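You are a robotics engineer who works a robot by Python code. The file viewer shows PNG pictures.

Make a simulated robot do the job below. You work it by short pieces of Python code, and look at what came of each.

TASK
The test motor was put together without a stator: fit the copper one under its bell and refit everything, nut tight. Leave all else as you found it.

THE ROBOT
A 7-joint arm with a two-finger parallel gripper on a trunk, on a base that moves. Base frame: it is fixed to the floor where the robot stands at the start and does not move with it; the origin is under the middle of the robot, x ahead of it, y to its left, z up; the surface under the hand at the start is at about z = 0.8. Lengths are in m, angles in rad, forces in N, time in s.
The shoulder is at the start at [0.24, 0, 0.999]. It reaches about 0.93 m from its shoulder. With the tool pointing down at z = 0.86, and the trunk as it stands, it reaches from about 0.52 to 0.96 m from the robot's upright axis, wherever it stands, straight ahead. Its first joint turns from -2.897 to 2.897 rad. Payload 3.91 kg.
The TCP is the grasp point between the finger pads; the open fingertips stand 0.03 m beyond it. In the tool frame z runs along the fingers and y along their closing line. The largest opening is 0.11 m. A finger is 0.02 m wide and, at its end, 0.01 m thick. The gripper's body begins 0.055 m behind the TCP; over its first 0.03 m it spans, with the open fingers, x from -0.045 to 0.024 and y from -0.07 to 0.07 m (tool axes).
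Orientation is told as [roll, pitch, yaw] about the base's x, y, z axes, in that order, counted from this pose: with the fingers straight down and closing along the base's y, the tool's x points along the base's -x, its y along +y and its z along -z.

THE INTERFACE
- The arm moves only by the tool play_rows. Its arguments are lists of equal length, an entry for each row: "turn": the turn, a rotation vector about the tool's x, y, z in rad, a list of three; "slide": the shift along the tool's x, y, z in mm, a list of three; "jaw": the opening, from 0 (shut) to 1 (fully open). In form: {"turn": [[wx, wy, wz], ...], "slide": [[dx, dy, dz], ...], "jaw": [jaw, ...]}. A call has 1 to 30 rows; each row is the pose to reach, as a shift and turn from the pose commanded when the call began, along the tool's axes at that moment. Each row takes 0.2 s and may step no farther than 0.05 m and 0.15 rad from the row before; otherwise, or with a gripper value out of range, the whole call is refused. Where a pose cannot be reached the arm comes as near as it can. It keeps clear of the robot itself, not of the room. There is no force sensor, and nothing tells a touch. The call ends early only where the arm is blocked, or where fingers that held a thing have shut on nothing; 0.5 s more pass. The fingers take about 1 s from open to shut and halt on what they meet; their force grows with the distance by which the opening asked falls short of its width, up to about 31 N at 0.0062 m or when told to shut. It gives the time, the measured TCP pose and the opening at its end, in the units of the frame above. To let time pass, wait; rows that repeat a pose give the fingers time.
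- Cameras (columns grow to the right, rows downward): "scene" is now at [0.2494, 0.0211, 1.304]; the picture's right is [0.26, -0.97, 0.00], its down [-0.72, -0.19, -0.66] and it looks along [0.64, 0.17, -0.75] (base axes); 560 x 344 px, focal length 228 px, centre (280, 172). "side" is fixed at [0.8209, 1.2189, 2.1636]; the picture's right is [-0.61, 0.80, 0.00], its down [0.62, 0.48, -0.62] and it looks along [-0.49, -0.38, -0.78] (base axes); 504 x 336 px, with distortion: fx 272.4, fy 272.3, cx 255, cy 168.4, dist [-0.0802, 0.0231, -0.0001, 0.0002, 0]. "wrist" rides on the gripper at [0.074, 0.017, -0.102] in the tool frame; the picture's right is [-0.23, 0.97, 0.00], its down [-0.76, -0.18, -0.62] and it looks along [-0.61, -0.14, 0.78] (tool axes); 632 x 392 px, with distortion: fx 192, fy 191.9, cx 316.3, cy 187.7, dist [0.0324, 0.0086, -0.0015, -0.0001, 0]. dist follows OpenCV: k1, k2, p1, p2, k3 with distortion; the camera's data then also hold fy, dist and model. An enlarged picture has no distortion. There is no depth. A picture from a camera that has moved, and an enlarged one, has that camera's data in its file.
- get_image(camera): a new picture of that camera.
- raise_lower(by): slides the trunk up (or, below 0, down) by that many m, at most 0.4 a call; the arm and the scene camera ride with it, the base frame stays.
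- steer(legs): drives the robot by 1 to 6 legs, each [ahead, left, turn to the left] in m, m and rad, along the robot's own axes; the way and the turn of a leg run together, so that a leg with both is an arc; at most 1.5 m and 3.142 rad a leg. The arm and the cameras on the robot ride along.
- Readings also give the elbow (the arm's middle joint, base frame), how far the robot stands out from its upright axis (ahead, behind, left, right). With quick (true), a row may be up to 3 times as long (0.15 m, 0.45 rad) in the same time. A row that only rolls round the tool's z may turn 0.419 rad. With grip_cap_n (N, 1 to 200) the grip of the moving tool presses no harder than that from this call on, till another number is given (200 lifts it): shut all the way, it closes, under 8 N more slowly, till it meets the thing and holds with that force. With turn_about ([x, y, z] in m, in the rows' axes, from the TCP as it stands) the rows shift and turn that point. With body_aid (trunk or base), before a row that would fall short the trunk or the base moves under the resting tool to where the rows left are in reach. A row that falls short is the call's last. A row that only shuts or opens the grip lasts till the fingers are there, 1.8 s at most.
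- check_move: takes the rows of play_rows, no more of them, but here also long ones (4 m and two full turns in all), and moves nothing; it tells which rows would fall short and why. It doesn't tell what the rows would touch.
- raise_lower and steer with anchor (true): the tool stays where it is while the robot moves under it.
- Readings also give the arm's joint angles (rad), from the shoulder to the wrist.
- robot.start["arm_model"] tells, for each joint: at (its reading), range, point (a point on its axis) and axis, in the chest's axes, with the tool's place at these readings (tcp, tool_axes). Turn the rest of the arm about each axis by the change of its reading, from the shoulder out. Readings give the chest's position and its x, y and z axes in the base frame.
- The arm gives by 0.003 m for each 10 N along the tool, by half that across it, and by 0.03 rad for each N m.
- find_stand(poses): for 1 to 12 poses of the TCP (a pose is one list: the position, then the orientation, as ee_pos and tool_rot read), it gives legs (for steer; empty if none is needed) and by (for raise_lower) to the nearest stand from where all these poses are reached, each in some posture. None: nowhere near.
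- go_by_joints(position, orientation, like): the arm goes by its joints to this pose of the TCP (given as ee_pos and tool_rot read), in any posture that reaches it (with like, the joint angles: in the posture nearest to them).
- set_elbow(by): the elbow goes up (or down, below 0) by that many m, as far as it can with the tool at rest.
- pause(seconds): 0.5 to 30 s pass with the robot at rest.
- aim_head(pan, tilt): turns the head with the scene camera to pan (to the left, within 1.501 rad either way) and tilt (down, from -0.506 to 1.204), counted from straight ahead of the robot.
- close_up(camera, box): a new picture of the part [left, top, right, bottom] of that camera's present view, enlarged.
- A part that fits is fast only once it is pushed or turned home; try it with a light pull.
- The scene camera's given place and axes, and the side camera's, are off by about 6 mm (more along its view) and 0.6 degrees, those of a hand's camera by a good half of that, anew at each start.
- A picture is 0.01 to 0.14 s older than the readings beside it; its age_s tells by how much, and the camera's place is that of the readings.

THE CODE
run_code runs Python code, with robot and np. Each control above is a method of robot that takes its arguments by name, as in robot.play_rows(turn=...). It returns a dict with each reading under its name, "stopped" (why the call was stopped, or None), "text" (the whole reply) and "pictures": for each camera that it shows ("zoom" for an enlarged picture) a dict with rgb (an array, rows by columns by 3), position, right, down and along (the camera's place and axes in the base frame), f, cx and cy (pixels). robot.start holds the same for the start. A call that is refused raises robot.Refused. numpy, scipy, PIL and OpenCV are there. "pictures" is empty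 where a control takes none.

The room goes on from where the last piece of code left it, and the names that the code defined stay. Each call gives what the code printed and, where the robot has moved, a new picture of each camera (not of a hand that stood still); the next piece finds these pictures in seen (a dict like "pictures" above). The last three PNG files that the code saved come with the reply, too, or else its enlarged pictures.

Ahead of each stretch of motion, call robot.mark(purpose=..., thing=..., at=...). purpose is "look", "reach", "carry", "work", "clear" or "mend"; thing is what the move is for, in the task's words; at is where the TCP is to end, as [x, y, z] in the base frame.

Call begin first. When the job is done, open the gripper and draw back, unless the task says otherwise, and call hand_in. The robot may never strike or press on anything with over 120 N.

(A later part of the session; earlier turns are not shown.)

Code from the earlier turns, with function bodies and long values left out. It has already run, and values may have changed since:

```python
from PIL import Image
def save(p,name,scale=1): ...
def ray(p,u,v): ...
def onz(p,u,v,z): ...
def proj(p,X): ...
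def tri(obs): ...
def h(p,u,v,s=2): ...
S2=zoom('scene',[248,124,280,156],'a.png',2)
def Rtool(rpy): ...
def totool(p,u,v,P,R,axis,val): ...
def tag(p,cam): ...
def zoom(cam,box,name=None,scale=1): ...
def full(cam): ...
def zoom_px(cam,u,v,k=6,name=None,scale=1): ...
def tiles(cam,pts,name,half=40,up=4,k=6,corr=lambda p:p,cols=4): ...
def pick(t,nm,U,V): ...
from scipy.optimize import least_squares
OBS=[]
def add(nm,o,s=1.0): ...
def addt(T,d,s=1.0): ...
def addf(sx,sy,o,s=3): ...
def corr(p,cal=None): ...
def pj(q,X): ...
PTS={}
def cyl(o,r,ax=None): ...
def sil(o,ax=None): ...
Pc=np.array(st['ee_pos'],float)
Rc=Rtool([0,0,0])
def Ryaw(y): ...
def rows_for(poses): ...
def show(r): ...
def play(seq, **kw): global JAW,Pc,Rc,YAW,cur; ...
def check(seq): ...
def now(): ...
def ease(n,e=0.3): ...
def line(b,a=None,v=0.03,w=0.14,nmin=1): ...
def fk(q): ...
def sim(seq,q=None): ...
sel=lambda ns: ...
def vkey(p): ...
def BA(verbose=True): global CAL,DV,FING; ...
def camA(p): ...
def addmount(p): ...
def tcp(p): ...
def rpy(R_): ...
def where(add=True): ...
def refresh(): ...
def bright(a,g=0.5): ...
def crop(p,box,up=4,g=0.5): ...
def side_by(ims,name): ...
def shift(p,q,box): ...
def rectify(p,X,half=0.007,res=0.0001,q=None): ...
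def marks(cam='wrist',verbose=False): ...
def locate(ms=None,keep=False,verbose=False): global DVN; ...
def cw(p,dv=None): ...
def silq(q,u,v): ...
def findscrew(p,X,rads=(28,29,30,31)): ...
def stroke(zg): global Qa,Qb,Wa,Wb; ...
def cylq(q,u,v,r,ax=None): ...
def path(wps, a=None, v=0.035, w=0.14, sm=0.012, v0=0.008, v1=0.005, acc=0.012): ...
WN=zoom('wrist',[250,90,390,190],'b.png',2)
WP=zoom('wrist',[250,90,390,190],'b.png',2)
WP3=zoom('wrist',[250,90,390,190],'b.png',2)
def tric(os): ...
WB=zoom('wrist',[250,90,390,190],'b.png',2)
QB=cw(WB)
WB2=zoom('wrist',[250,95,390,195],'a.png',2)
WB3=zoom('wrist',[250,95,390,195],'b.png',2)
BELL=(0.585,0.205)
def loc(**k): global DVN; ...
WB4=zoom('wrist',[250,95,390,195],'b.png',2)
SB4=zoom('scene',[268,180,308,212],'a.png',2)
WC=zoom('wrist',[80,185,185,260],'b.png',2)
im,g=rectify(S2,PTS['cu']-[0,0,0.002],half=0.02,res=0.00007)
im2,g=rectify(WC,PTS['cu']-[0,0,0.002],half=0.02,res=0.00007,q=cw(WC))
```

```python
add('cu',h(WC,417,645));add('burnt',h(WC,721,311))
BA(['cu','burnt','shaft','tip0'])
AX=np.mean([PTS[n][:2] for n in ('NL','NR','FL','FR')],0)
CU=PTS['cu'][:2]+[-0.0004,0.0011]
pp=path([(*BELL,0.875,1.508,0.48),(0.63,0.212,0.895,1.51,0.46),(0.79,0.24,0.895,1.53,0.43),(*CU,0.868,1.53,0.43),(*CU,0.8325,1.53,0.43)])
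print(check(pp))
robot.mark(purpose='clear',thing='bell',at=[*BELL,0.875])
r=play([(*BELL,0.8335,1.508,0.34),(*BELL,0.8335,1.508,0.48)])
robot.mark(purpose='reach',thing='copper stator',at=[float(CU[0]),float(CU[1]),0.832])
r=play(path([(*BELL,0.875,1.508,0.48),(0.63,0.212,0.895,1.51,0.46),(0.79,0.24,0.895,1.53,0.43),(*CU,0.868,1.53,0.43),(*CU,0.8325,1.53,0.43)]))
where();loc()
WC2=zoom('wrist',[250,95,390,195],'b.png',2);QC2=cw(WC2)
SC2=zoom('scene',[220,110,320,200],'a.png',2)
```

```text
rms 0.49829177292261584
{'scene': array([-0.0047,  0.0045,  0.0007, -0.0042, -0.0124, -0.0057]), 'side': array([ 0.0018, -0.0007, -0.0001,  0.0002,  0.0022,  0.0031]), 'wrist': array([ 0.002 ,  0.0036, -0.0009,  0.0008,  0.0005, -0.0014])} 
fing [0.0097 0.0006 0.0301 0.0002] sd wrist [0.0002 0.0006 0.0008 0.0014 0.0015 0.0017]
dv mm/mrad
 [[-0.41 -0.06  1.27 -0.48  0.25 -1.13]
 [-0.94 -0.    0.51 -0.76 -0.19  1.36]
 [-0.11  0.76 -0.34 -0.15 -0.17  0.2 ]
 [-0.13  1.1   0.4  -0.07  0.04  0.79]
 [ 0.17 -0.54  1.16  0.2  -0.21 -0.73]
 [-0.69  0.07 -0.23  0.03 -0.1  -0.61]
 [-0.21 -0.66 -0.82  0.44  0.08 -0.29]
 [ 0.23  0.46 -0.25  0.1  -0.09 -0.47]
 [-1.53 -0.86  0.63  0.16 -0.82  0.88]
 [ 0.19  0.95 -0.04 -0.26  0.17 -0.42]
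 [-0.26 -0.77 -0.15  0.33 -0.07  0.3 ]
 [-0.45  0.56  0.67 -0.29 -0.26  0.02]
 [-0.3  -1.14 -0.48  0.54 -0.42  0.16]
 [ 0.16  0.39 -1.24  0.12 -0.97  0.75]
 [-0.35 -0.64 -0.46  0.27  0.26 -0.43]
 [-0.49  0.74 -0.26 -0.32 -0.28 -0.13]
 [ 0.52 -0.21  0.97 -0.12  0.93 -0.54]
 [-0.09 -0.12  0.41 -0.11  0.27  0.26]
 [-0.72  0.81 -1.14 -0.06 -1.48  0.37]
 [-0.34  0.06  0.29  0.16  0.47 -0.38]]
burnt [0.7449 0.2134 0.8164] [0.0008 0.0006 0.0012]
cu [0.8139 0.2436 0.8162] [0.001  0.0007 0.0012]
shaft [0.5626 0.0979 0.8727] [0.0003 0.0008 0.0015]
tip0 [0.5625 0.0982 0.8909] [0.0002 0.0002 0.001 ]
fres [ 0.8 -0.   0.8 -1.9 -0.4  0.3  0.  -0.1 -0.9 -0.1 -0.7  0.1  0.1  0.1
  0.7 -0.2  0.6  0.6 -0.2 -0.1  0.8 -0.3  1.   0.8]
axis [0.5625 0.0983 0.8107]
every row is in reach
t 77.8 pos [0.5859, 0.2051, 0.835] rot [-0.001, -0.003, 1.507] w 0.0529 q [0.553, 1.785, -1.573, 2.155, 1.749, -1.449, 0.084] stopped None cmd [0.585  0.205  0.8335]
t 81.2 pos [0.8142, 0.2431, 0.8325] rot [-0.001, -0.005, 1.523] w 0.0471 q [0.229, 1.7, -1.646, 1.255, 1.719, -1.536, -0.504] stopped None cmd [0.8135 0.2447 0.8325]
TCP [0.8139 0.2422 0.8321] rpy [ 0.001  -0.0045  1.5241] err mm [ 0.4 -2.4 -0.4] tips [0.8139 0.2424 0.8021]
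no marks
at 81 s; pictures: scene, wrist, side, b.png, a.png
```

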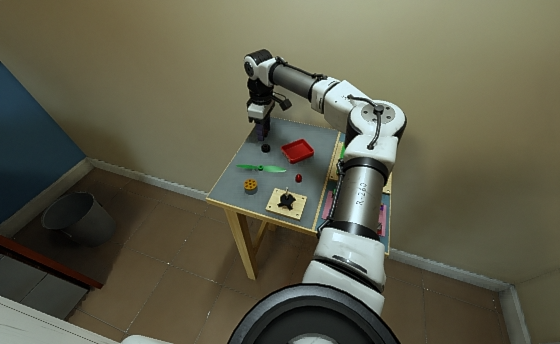

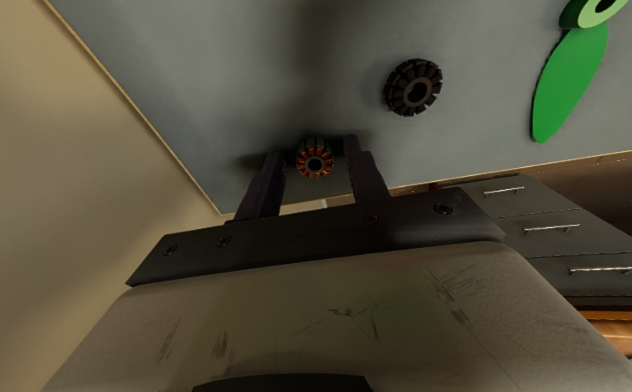

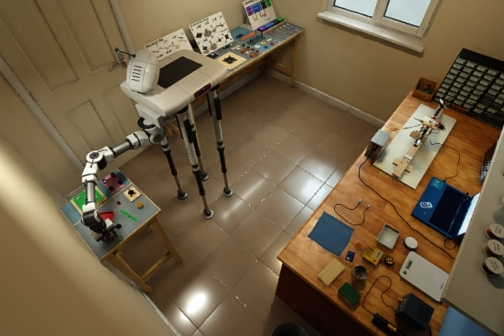

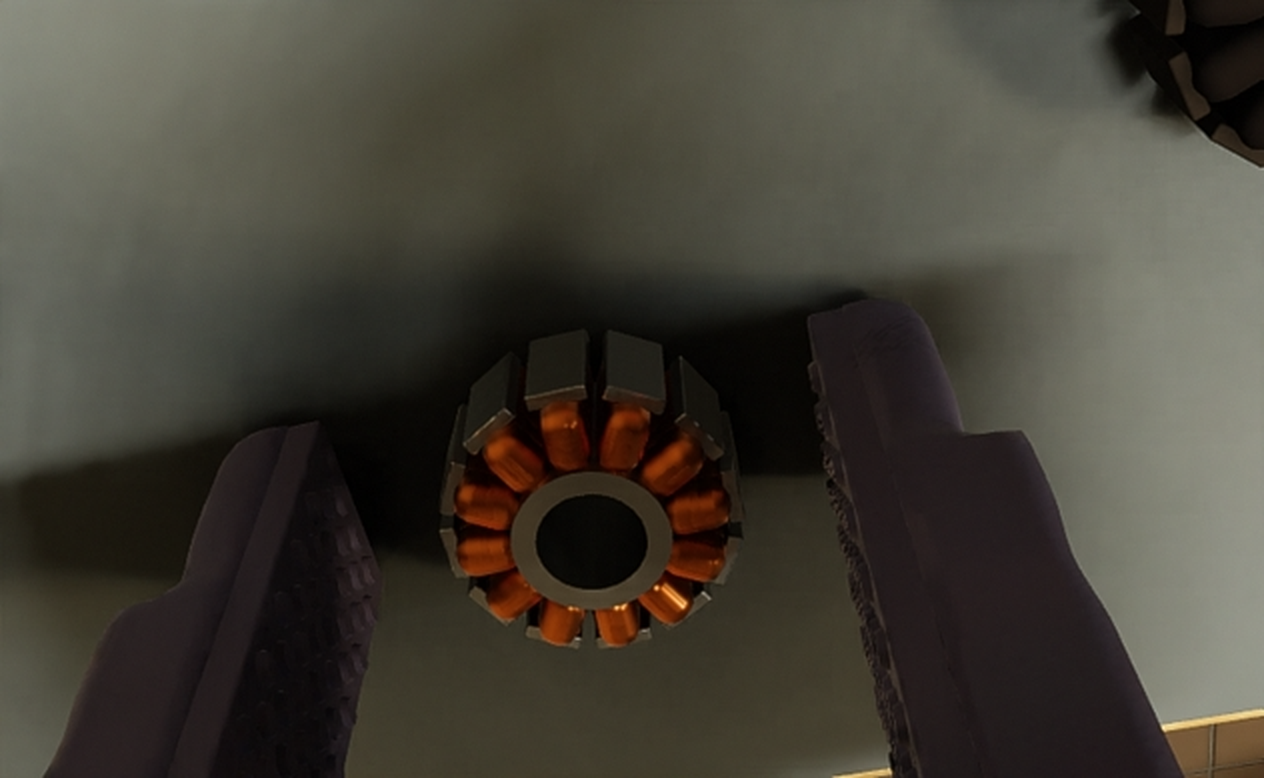

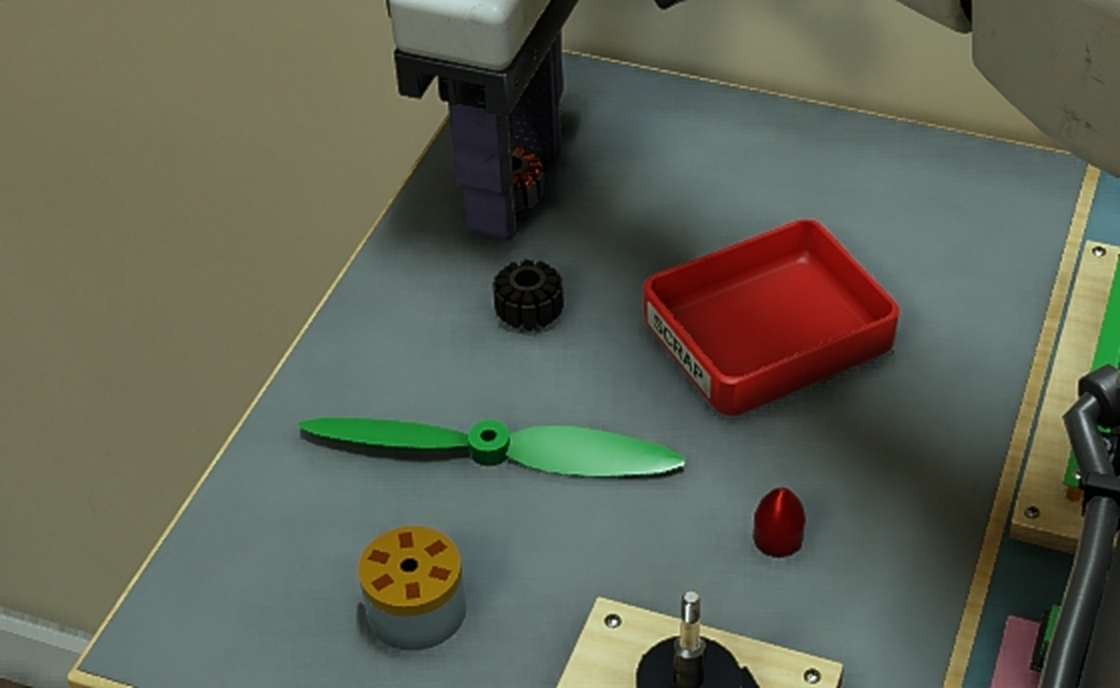

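```python
def toolcam(p):
    P_,R_=tcp(p);q=corr(p);q=dict(q)
    q['position']=R_.T@(q['position']-P_)
    for k in ('right','down','along'): q[k]=R_.T@q[k]
    return q
def intool(o,z): return onz(toolcam(o[0]),o[1],o[2],z)
o=intool(h(WC2,592,542),0.8323-0.8164);print('stator in tool',o,'world offset',Rc@o)
print('bell hole in tool',intool(h(WB3,579,578),0.8631-0.8545),'nut',intool(h(WN,577,634),0.0047),'prop',intool(h(WP3,580,533),0.8866-0.8638))
d=(Rc@o)[:2]
tgt=Pc[:2]+d
r=play([(*tgt,0.8325,1.53,0.36),(*tgt,0.8325,1.53,0.0)])
where()
WC3=zoom('wrist',[250,95,390,195],'a.png',2)
robot.mark(purpose='carry',thing='copper stator',at=[float(AX[0]),float(AX[1]),0.862])
XY=(0.5620,0.0993)
r=play(path([(*tgt,0.875,1.53,0),(0.77,0.22,0.925,1.53,0),(0.59,0.115,0.935,1.53,0),(*XY,0.927,1.53,0),(*XY,0.910,1.53,0)]))
where();P_,R_=loc(keep=True)
WC4=zoom('wrist',[250,95,390,195],'b.png',2);QC4=cw(WC4)
SC4=zoom('scene',[258,165,318,215],'c.png',2)
```

```text
stator in tool [-0.0009  0.0007  0.0159] world offset [-0.0007  0.001  -0.0159]
bell hole in tool [ 0.0001 -0.0001  0.0086] nut [ 0.0009 -0.0001  0.0047] prop [ 0.0004 -0.0002  0.0228]
t 82.2 pos [0.8134, 0.2446, 0.832] rot [0.001, -0.004, 1.533] w 0.0276 q [0.225, 1.698, -1.644, 1.255, 1.717, -1.536, -0.511] stopped None cmd [0.8128 0.2457 0.8325]
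TCP [0.813  0.2425 0.8329] rpy [ 0.0015 -0.0052  1.5337] err mm [ 0.3 -3.2  0.4] tips [0.813  0.2426 0.8029]
t 85.9 pos [0.5628, 0.0989, 0.9089] rot [0.001, -0.004, 1.533] w 0.0276 q [0.922, 1.838, -1.323, 2.307, 1.934, -1.564, -0.115] stopped None cmd [0.562  0.0993 0.91  ]
TCP [0.5622 0.0984 0.9099] rpy [ 0.0003 -0.0066  1.5341] err mm [ 0.2 -0.9 -0.1] tips [0.5622 0.0986 0.8799]
LOC ['NR', 'FR', 'pNL'] res 0.4 TCP [0.5627 0.0978 0.9093] rpy [ 0.0006 -0.0049  1.5332] err mm [ 0.7 -1.5 -0.7] tips [0.5627 0.0979 0.8793]
at 86 s; pictures: scene, wrist, side, a.png, b.png, c.png
```

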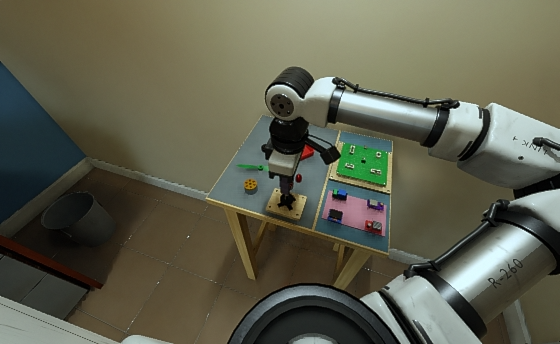

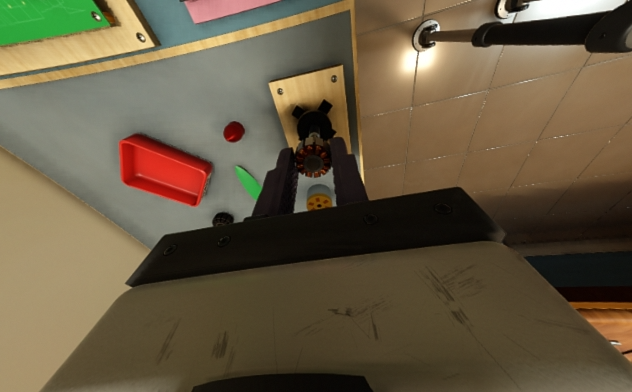

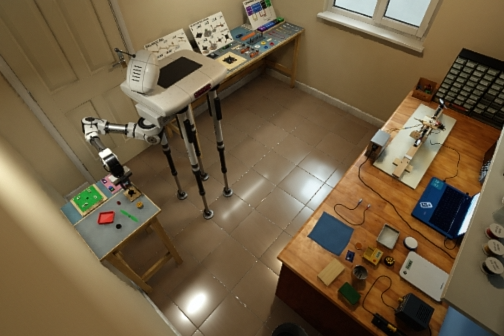

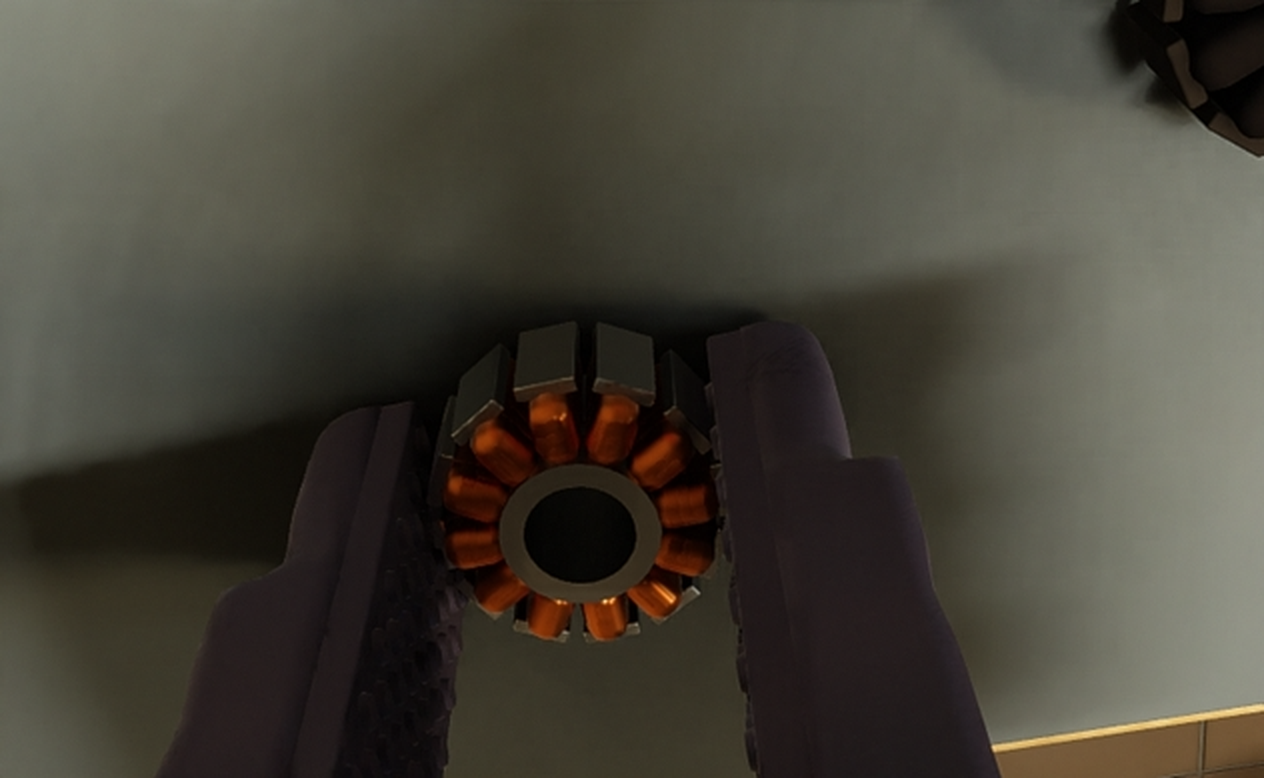

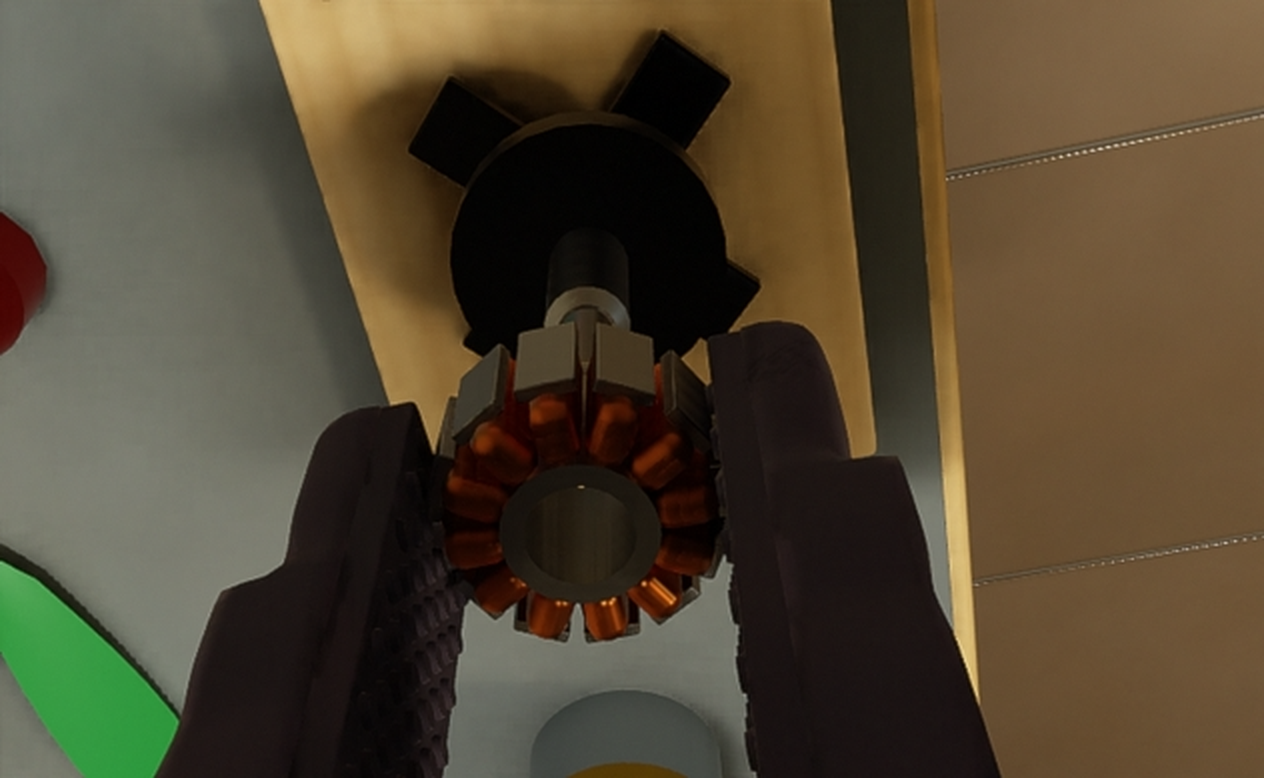

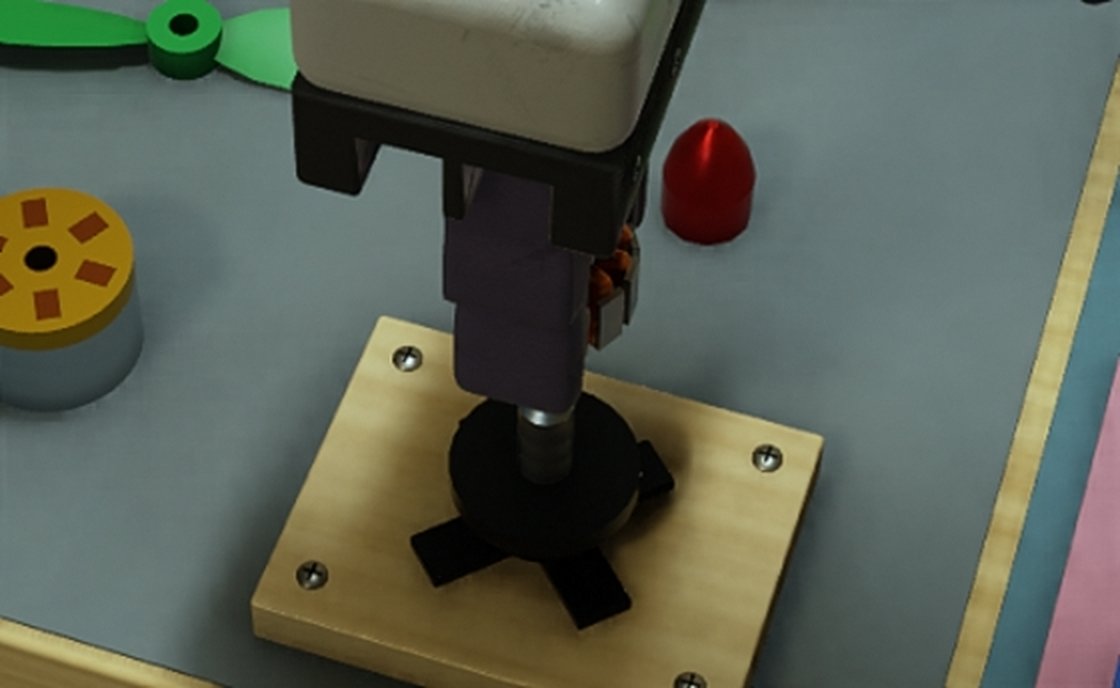

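```python
oc=intool(h(WC4,580,535),0.0162);print(oc,P_+R_@oc,AX)
XY=(0.5618,0.0996)
r=play(line((*XY,0.8835,1.53,0),v=0.008))
where();P_,R_=loc(keep=True);print('stator top',P_+R_@oc,'bottom',P_+R_@(oc+[0,0,0.0175]))
WC5=zoom('wrist',[265,115,370,180],'b.png',2);QC5=cw(WC5)
```

```text
[-0.0001 -0.0002  0.0162] [0.5629 0.0979 0.8931] [0.5625 0.0983]
t 87.4 pos [0.5614, 0.0989, 0.8851] rot [0.001, -0.005, 1.532] w 0.0276 q [0.913, 1.819, -1.391, 2.332, 1.873, -1.522, -0.099] stopped None cmd [0.5618 0.0996 0.8835]
TCP [0.5619 0.0992 0.883 ] rpy [ 0.0004 -0.0036  1.5331] err mm [ 0.1 -0.4 -0.5] tips [0.5619 0.0993 0.853 ]
LOC ['NR', 'FL', 'FR', 'pNL'] res 28.7 TCP [0.5622 0.0995 0.8833] rpy [ 0.0002 -0.0038  1.5326] err mm [ 0.4 -0.1 -0.2] tips [0.5622 0.0996 0.8533]
stator top [0.5624 0.0996 0.8671] bottom [0.5624 0.0997 0.8496]
at 87 s; pictures: scene, wrist, side, b.png
```

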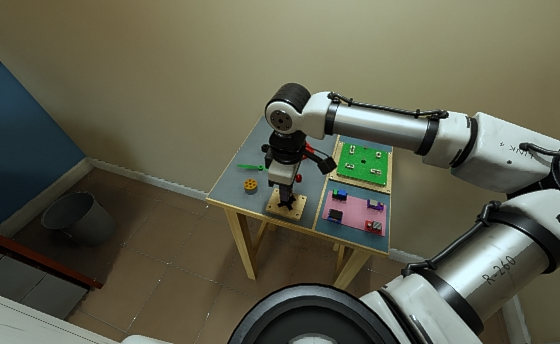

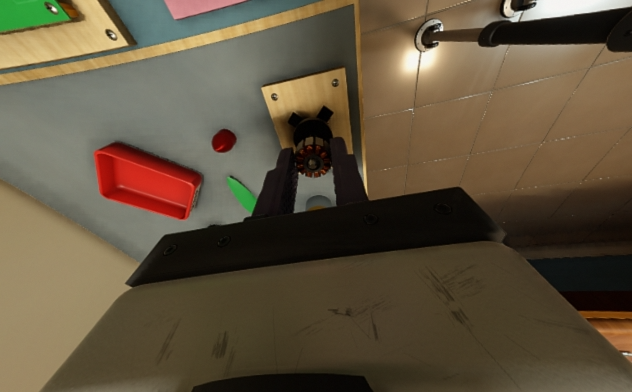

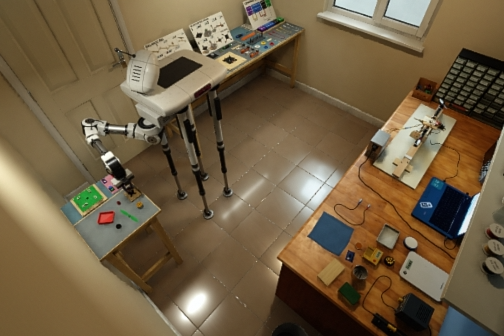

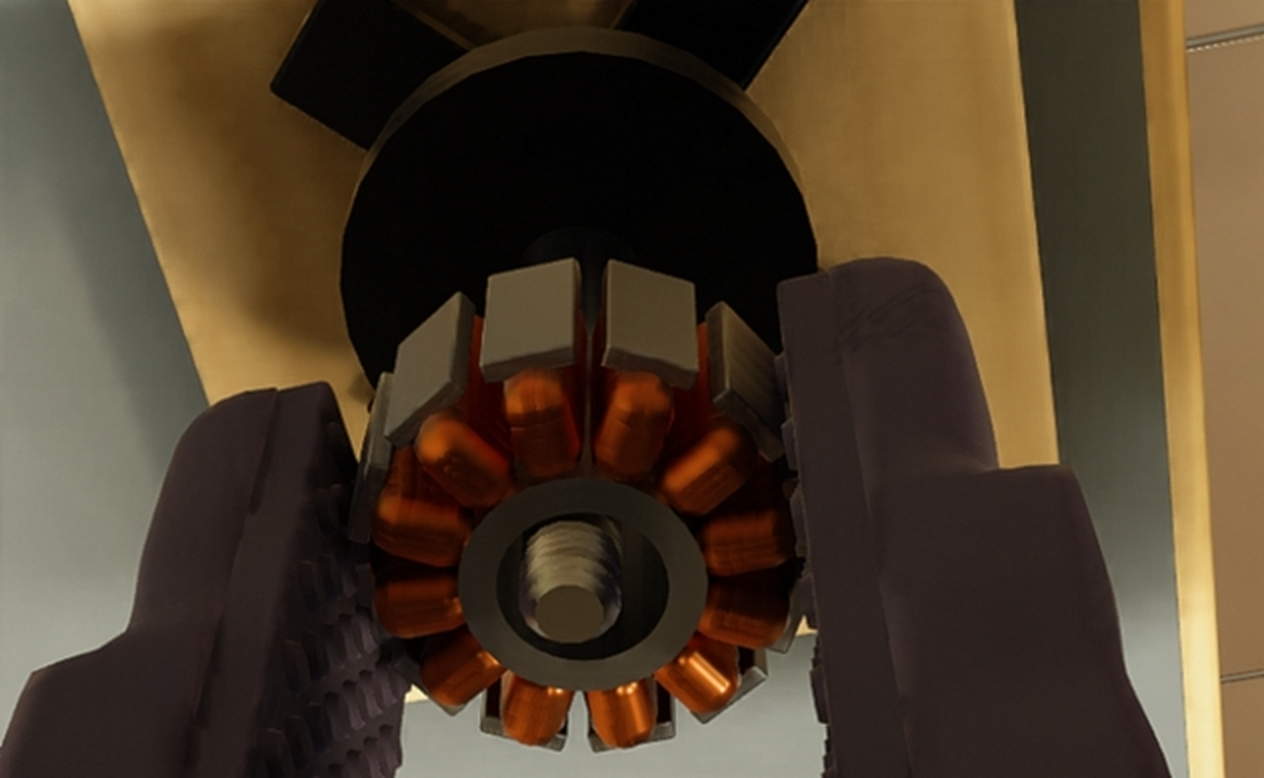

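```python
OBS[:]=[o for o in OBS if not(o[0]=='FL' and vkey(o[1])==vkey(WC5))]
import io,contextlib
def loc(keep=False):
    global DVN
    ms=marks()
    while len(ms)>2:
        with contextlib.redirect_stdout(io.StringIO()): locate(ms)
        e=[np.linalg.norm(pj(cw(p),PTS[n])-[u,v]) for n,p,u,v in ms]
        if max(e)<3: break
        ms.pop(int(np.argmax(e)))
    if ms: return locate(ms,keep=keep)
    DVN=np.zeros(6);print('no marks');return tcp(full('wrist'))
P_,R_=loc();QC5=cw(WC5)
print('shaft',onz(QC5,*h(WC5,569,610)[1:],0.8725),'bore',onz(QC5,*h(WC5,583,585)[1:],0.8671))
robot.mark(purpose='work',thing='copper stator',at=[float(AX[0]),float(AX[1]),0.862])
XY=(0.5620,0.0987)
r=play([(*XY,0.882,1.53,0)]+line((*XY,0.8600,1.53,0),a=(*XY,0.882,1.53,0),v=0.004))
where();P_,R_=loc();print('stator top',P_+R_@oc,'bottom',P_+R_@(oc+[0,0,0.0175]))
WC6=zoom('wrist',[265,115,370,180],'b.png',2);QC6=cw(WC6)
SC6=zoom('scene',[268,180,308,212],'a.png',2)
DC6=zoom('side',[110,175,150,205],'c.png',2)
```

```text
LOC ['NR', 'FR', 'pNL'] res 0.4 TCP [0.5621 0.0995 0.8837] rpy [ 0.0005 -0.0045  1.533 ] err mm [ 0.3 -0.1  0.2] tips [0.5621 0.0996 0.8537]
shaft [0.5626 0.098  0.8725] bore [0.5623 0.0998 0.8671]
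t 89.3 pos [0.5625, 0.0968, 0.8629] rot [-0.001, -0.005, 1.532] w 0.0276 q [0.911, 1.791, -1.445, 2.347, 1.813, -1.501, -0.091] stopped None cmd [0.562  0.0987 0.86  ]
TCP [0.5627 0.097  0.8623] rpy [-0.0015 -0.0056  1.5314] err mm [ 0.7 -1.7  2.3] tips [0.5628 0.0972 0.8323]
LOC ['NR', 'FR', 'pNL'] res 0.8 TCP [0.5624 0.0978 0.8624] rpy [-0.0012 -0.0056  1.5328] err mm [ 0.4 -0.9  2.4] tips [0.5624 0.098  0.8324]
stator top [0.5626 0.0979 0.8462] bottom [0.5626 0.098  0.8287]
at 89 s; pictures: scene, wrist, side, b.png, a.png, c.png
```

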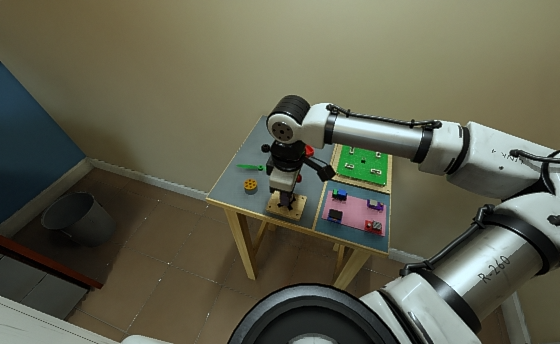

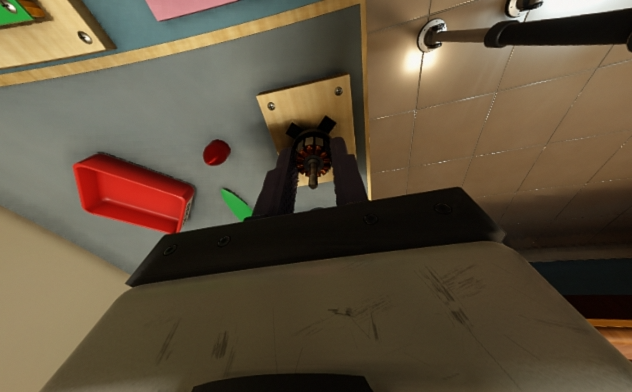

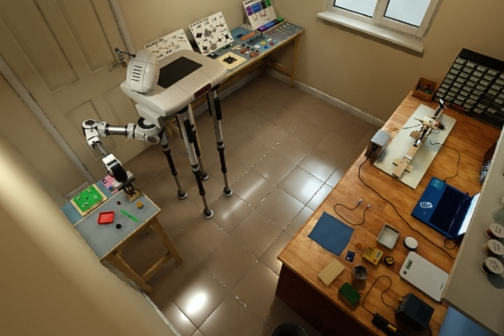

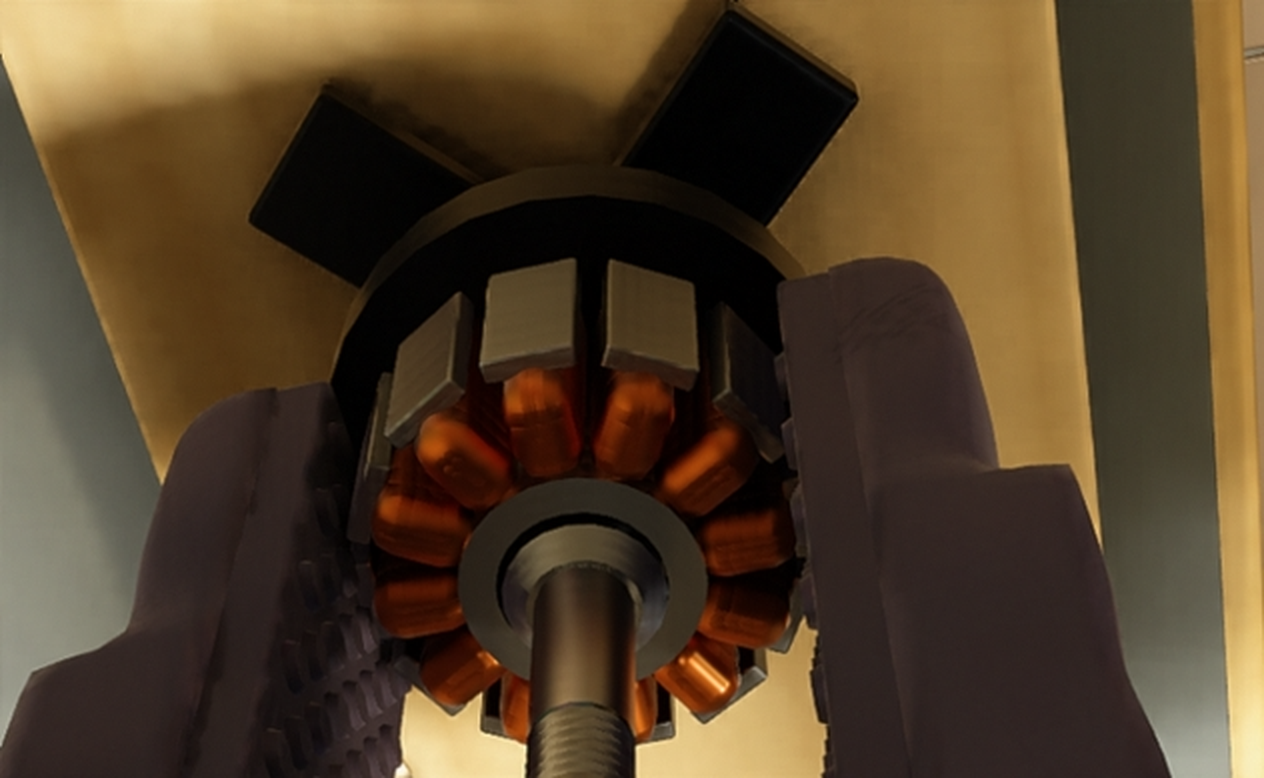

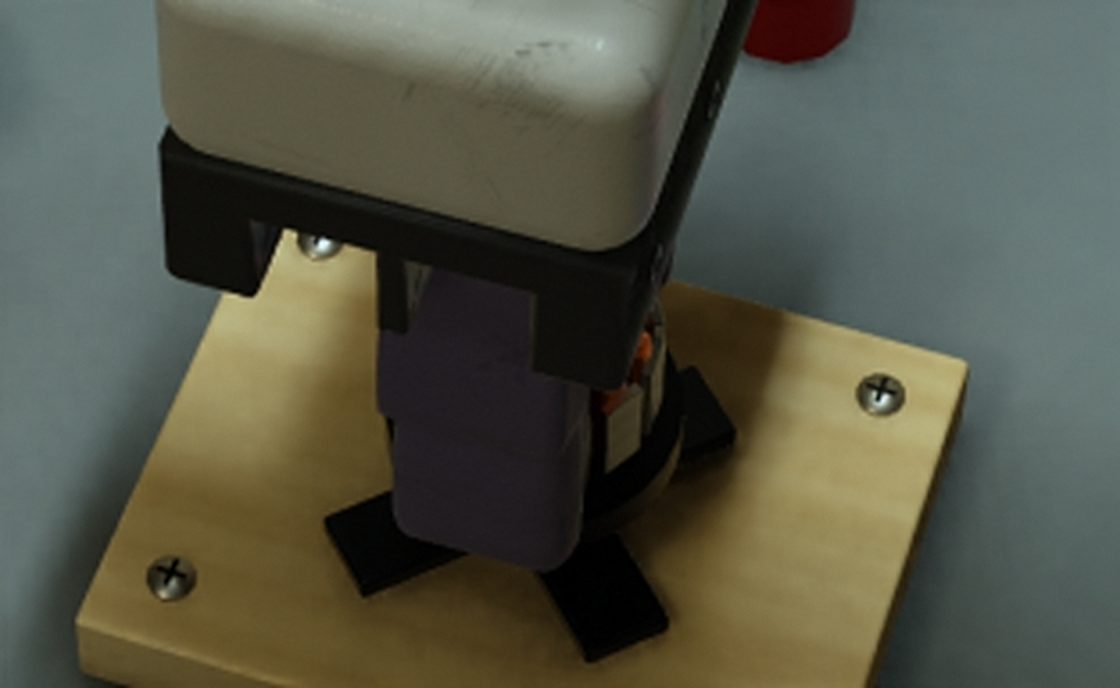

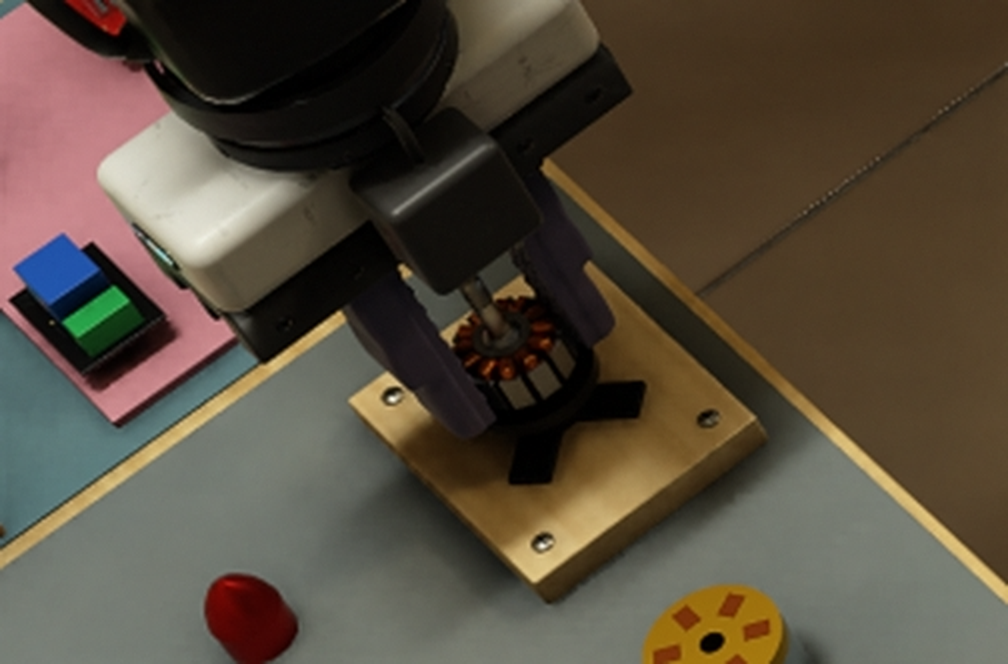

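```python
XY=(0.5620,0.0990)
r=play([(*XY,0.858,1.53,0),(*XY,0.8562,1.53,0)])
P_,R_=loc();print('stator bottom',P_+R_@(oc+[0,0,0.0175]))
WC7=zoom('wrist',[265,115,370,180])
r=play([(*XY,0.860,1.53,0),(*XY,0.863,1.53,0),(*XY,0.8645,1.53,0)])
P_,R_=loc();print('stator bottom',P_+R_@(oc+[0,0,0.0175]))
WC8=zoom('wrist',[265,115,370,180])
print(shift(WC6,WC7,(120,20,430,120)),shift(WC6,WC8,(120,20,430,120)),shift(WC6,WC7,(235,125,355,235)),shift(WC6,WC8,(235,125,355,235)))
side_by([crop(p,(160,50,420,380),2,0.7) for p in (WC6,WC7,WC8)],'a.png')
```

```text
t 89.9 pos [0.5624, 0.0968, 0.8629] rot [-0.001, -0.003, 1.532] w 0.0276 q [0.909, 1.789, -1.447, 2.347, 1.812, -1.501, -0.091] stopped None cmd [0.562  0.099  0.8562]
LOC ['NR', 'FR', 'pNL'] res 0.4 TCP [0.5624 0.0979 0.8623] rpy [-0.0016 -0.0042  1.5323] err mm [ 0.4 -1.1  6.1] tips [0.5625 0.098  0.8323]
stator bottom [0.5627 0.0981 0.8286]
t 90.7 pos [0.5618, 0.0991, 0.8641] rot [0.0, -0.005, 1.534] w 0.0276 q [0.911, 1.789, -1.438, 2.346, 1.819, -1.506, -0.093] stopped None cmd [0.562  0.099  0.8645]
LOC ['NR', 'FR', 'pNL'] res 0.2 TCP [0.5623 0.0978 0.8643] rpy [ 0.0002 -0.0049  1.5335] err mm [ 0.3 -1.2 -0.2] tips [0.5623 0.0979 0.8343]
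stator bottom [0.5625 0.098  0.8306]
(0, 0, 0.9992976784706116) (-1, -5, 0.9922124147415161) (0, 0, 0.996861457824707) (0, 0, 0.9922764301300049)
at 91 s; pictures: scene, wrist, side, a.png
```

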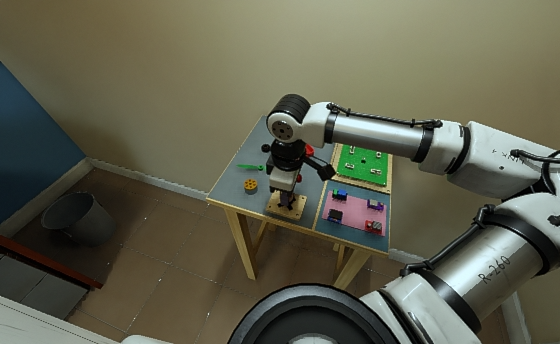

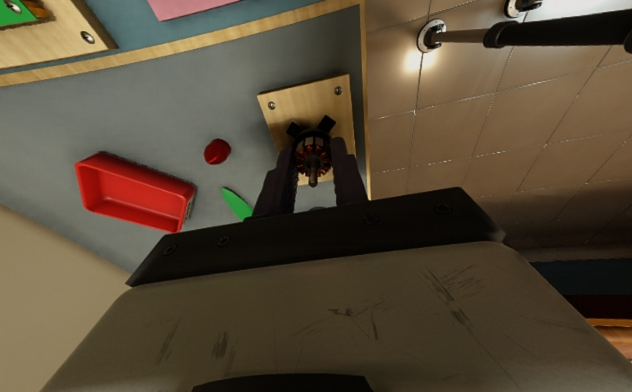

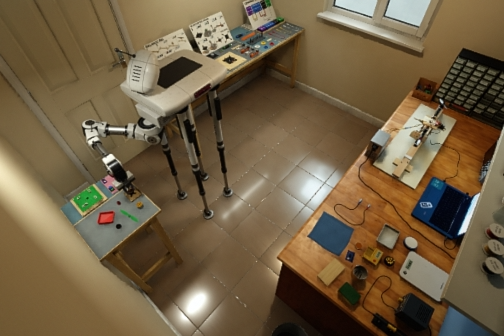

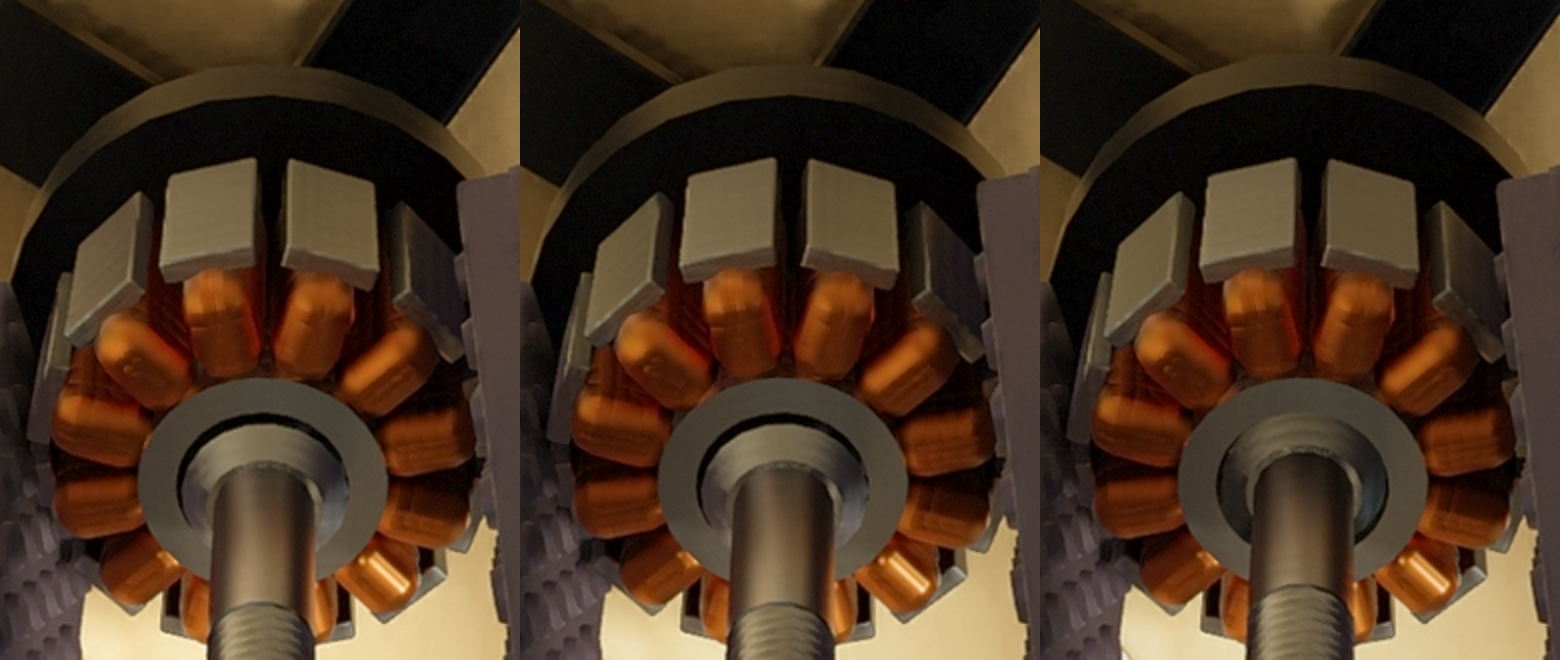

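```python
def fitcirc(q,pts,z0,r0,fix_xy=None):
    def res(x):
        return [np.linalg.norm(onz(q,u,v,x[2])[:2]-x[:2])-r0 for u,v in pts]
    return least_squares(res,[*AX,z0],x_scale=.001).x
c=onz(QC6,*h(WC6,583,585)[1:],0.8462);print('bore centre',c)
for rr in (0.0142,0.0145,0.0148):
    lb=cylq(QC6,*h(WC6,652,269)[1:],rr,c[:2]);lt=cylq(QC6,*h(WC6,652,358)[1:],rr,c[:2])
    print(rr,'lam bottom',lb[2],'lam top',lt[2],'hub bottom',lb[2]-(c[2]-lt[2]))
print('lam corners',[np.linalg.norm(onz(QC6,*h(WC6,*p)[1:],0.8437)[:2]-c[:2]) for p in ((652,358),(527,355),(422,415),(352,510))])
for rr in (0.0173,0.0175): print('seat top',cylq(QC6,*h(WC6,590,196)[1:],rr),'tube top',cylq(QC6,*h(WC6,584,524)[1:],0.005))
# stator standing on the mat, seen from the far side
qq=corr(WC);cc=onz(qq,*h(WC,417,645)[1:],0.8162)
for rr in (0.0142,0.0145): print('on mat',cylq(qq,*h(WC,482,559)[1:],rr,cc[:2]),cylq(qq,*h(WC,569,466)[1:],rr,cc[:2]))
side_by([crop(WC4,(210,40,390,200),4,0.35),crop(SB4,(180,120,360,290),4,0.35)],'a.png')
```

```text
bore centre [0.5625 0.0979 0.8462]
0.0142 lam bottom 0.8312934854363755 lam top 0.8434827432511367 hub bottom 0.8285762286875122
0.0145 lam bottom 0.8319974130180382 lam top 0.8441209998988253 hub bottom 0.8299184129168635
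0.0148 lam bottom 0.8326996715726238 lam top 0.8447578551780097 hub bottom 0.8312575267506336
lam corners [np.float64(0.014302040496212184), np.float64(0.014241847568658948), np.float64(0.01375102916057394), np.float64(0.014410644871522585)]
seat top [0.5577 0.0817 0.8282] tube top [0.5612 0.0935 0.847 ]
seat top [0.5577 0.0815 0.8287] tube top [0.5612 0.0935 0.847 ]
on mat [0.8015 0.2371 0.813 ] [0.8015 0.2371 0.8014]
on mat [0.8012 0.237  0.8132] [0.8012 0.237  0.8015]
at 91 s; pictures: a.png
```

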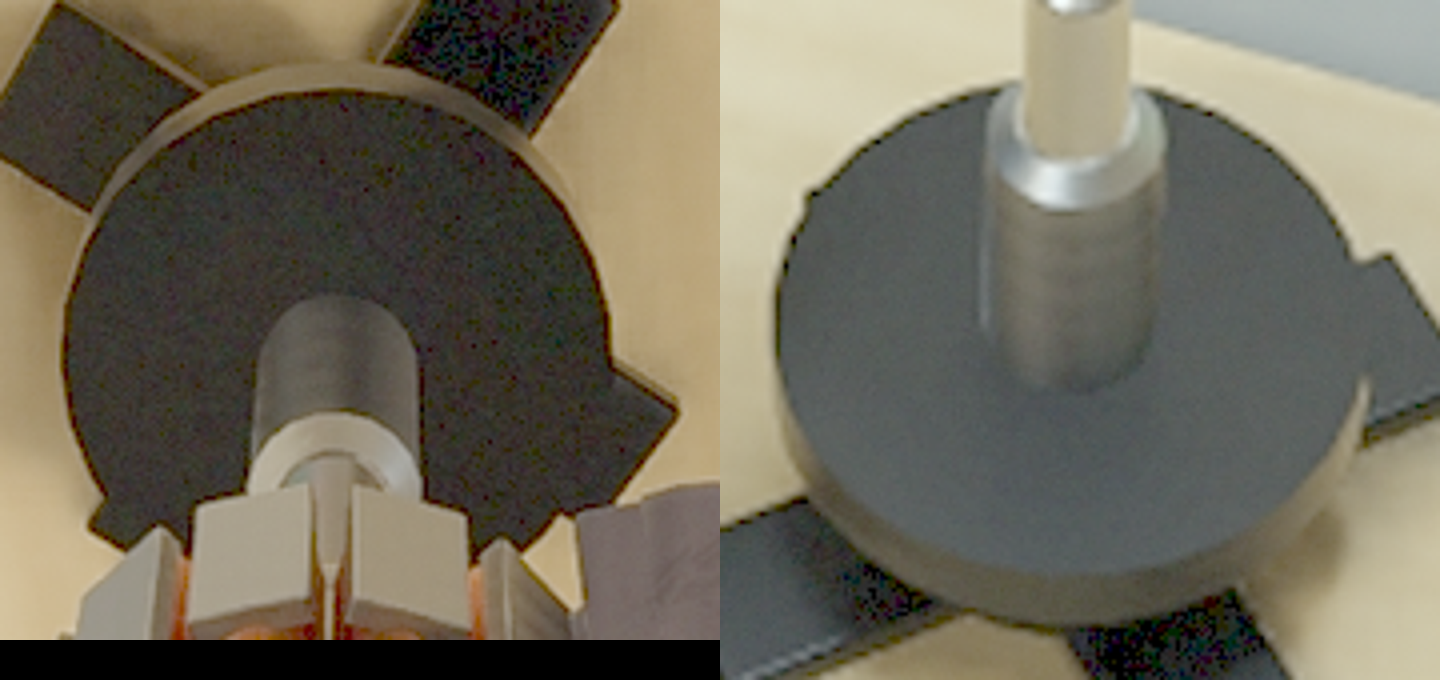

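```python
robot.mark(purpose='work',thing='copper stator',at=[float(AX[0]),float(AX[1]),0.862])
up=np.array([*XY,0.8835,1.53,0]);dn=np.array([*XY,0.8505,1.53,0])
r=play(line(up,v=0.008)+line(dn,a=up,v=0.005))
P_,R_=loc();print('stator bottom',P_+R_@(oc+[0,0,0.0175]))
WC9=zoom('wrist',[265,115,370,180])
if not r['stopped']:
    zs=P_[2]
    r=play([(*XY,0.857,1.53,0),(*XY,zs,1.53,0),(*XY,zs+0.0017,1.53,0)])
    P_,R_=loc();print('stator bottom',P_+R_@(oc+[0,0,0.0175]))
WC10=zoom('wrist',[265,115,370,180])
print(shift(WC6,WC9,(120,20,430,120)),shift(WC6,WC10,(120,20,430,120)),shift(WC6,WC9,(235,125,355,235)),shift(WC6,WC10,(235,125,355,235)))
side_by([crop(p,(160,50,420,380),2,0.7) for p in (WC6,WC9,WC10)],'a.png')
```

```text
t 93.2 pos [0.5624, 0.0984, 0.8597] rot [-0.003, -0.006, 1.533] w 0.0276 q [0.909, 1.785, -1.456, 2.346, 1.805, -1.496, -0.091] stopped None cmd [0.562  0.099  0.8505]
LOC ['NR', 'FR', 'pNL'] res 0.8 TCP [0.5625 0.0983 0.8601] rpy [-0.0022 -0.0062  1.532 ] err mm [ 0.5 -0.7  9.6] tips [0.5626 0.0985 0.8301]
stator bottom [0.5628 0.0985 0.8264]
t 94.1 pos [0.5631, 0.0979, 0.8622] rot [-0.001, -0.006, 1.533] w 0.0276 q [0.909, 1.787, -1.445, 2.347, 1.812, -1.503, -0.089] stopped None cmd [0.562  0.099  0.8618]
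LOC ['NR', 'FR', 'pNL'] res 0.3 TCP [0.5622 0.0983 0.8621] rpy [-0.0006 -0.0056  1.5329] err mm [ 0.2 -0.7  0.3] tips [0.5623 0.0985 0.8321]
stator bottom [0.5625 0.0985 0.8284]
(2, 3, 0.9889228343963623) (-2, -2, 0.9941557049751282) (-1, 8, 0.9658228754997253) (-1, 8, 0.9634578227996826)
at 94 s; pictures: scene, wrist, side, a.png
```

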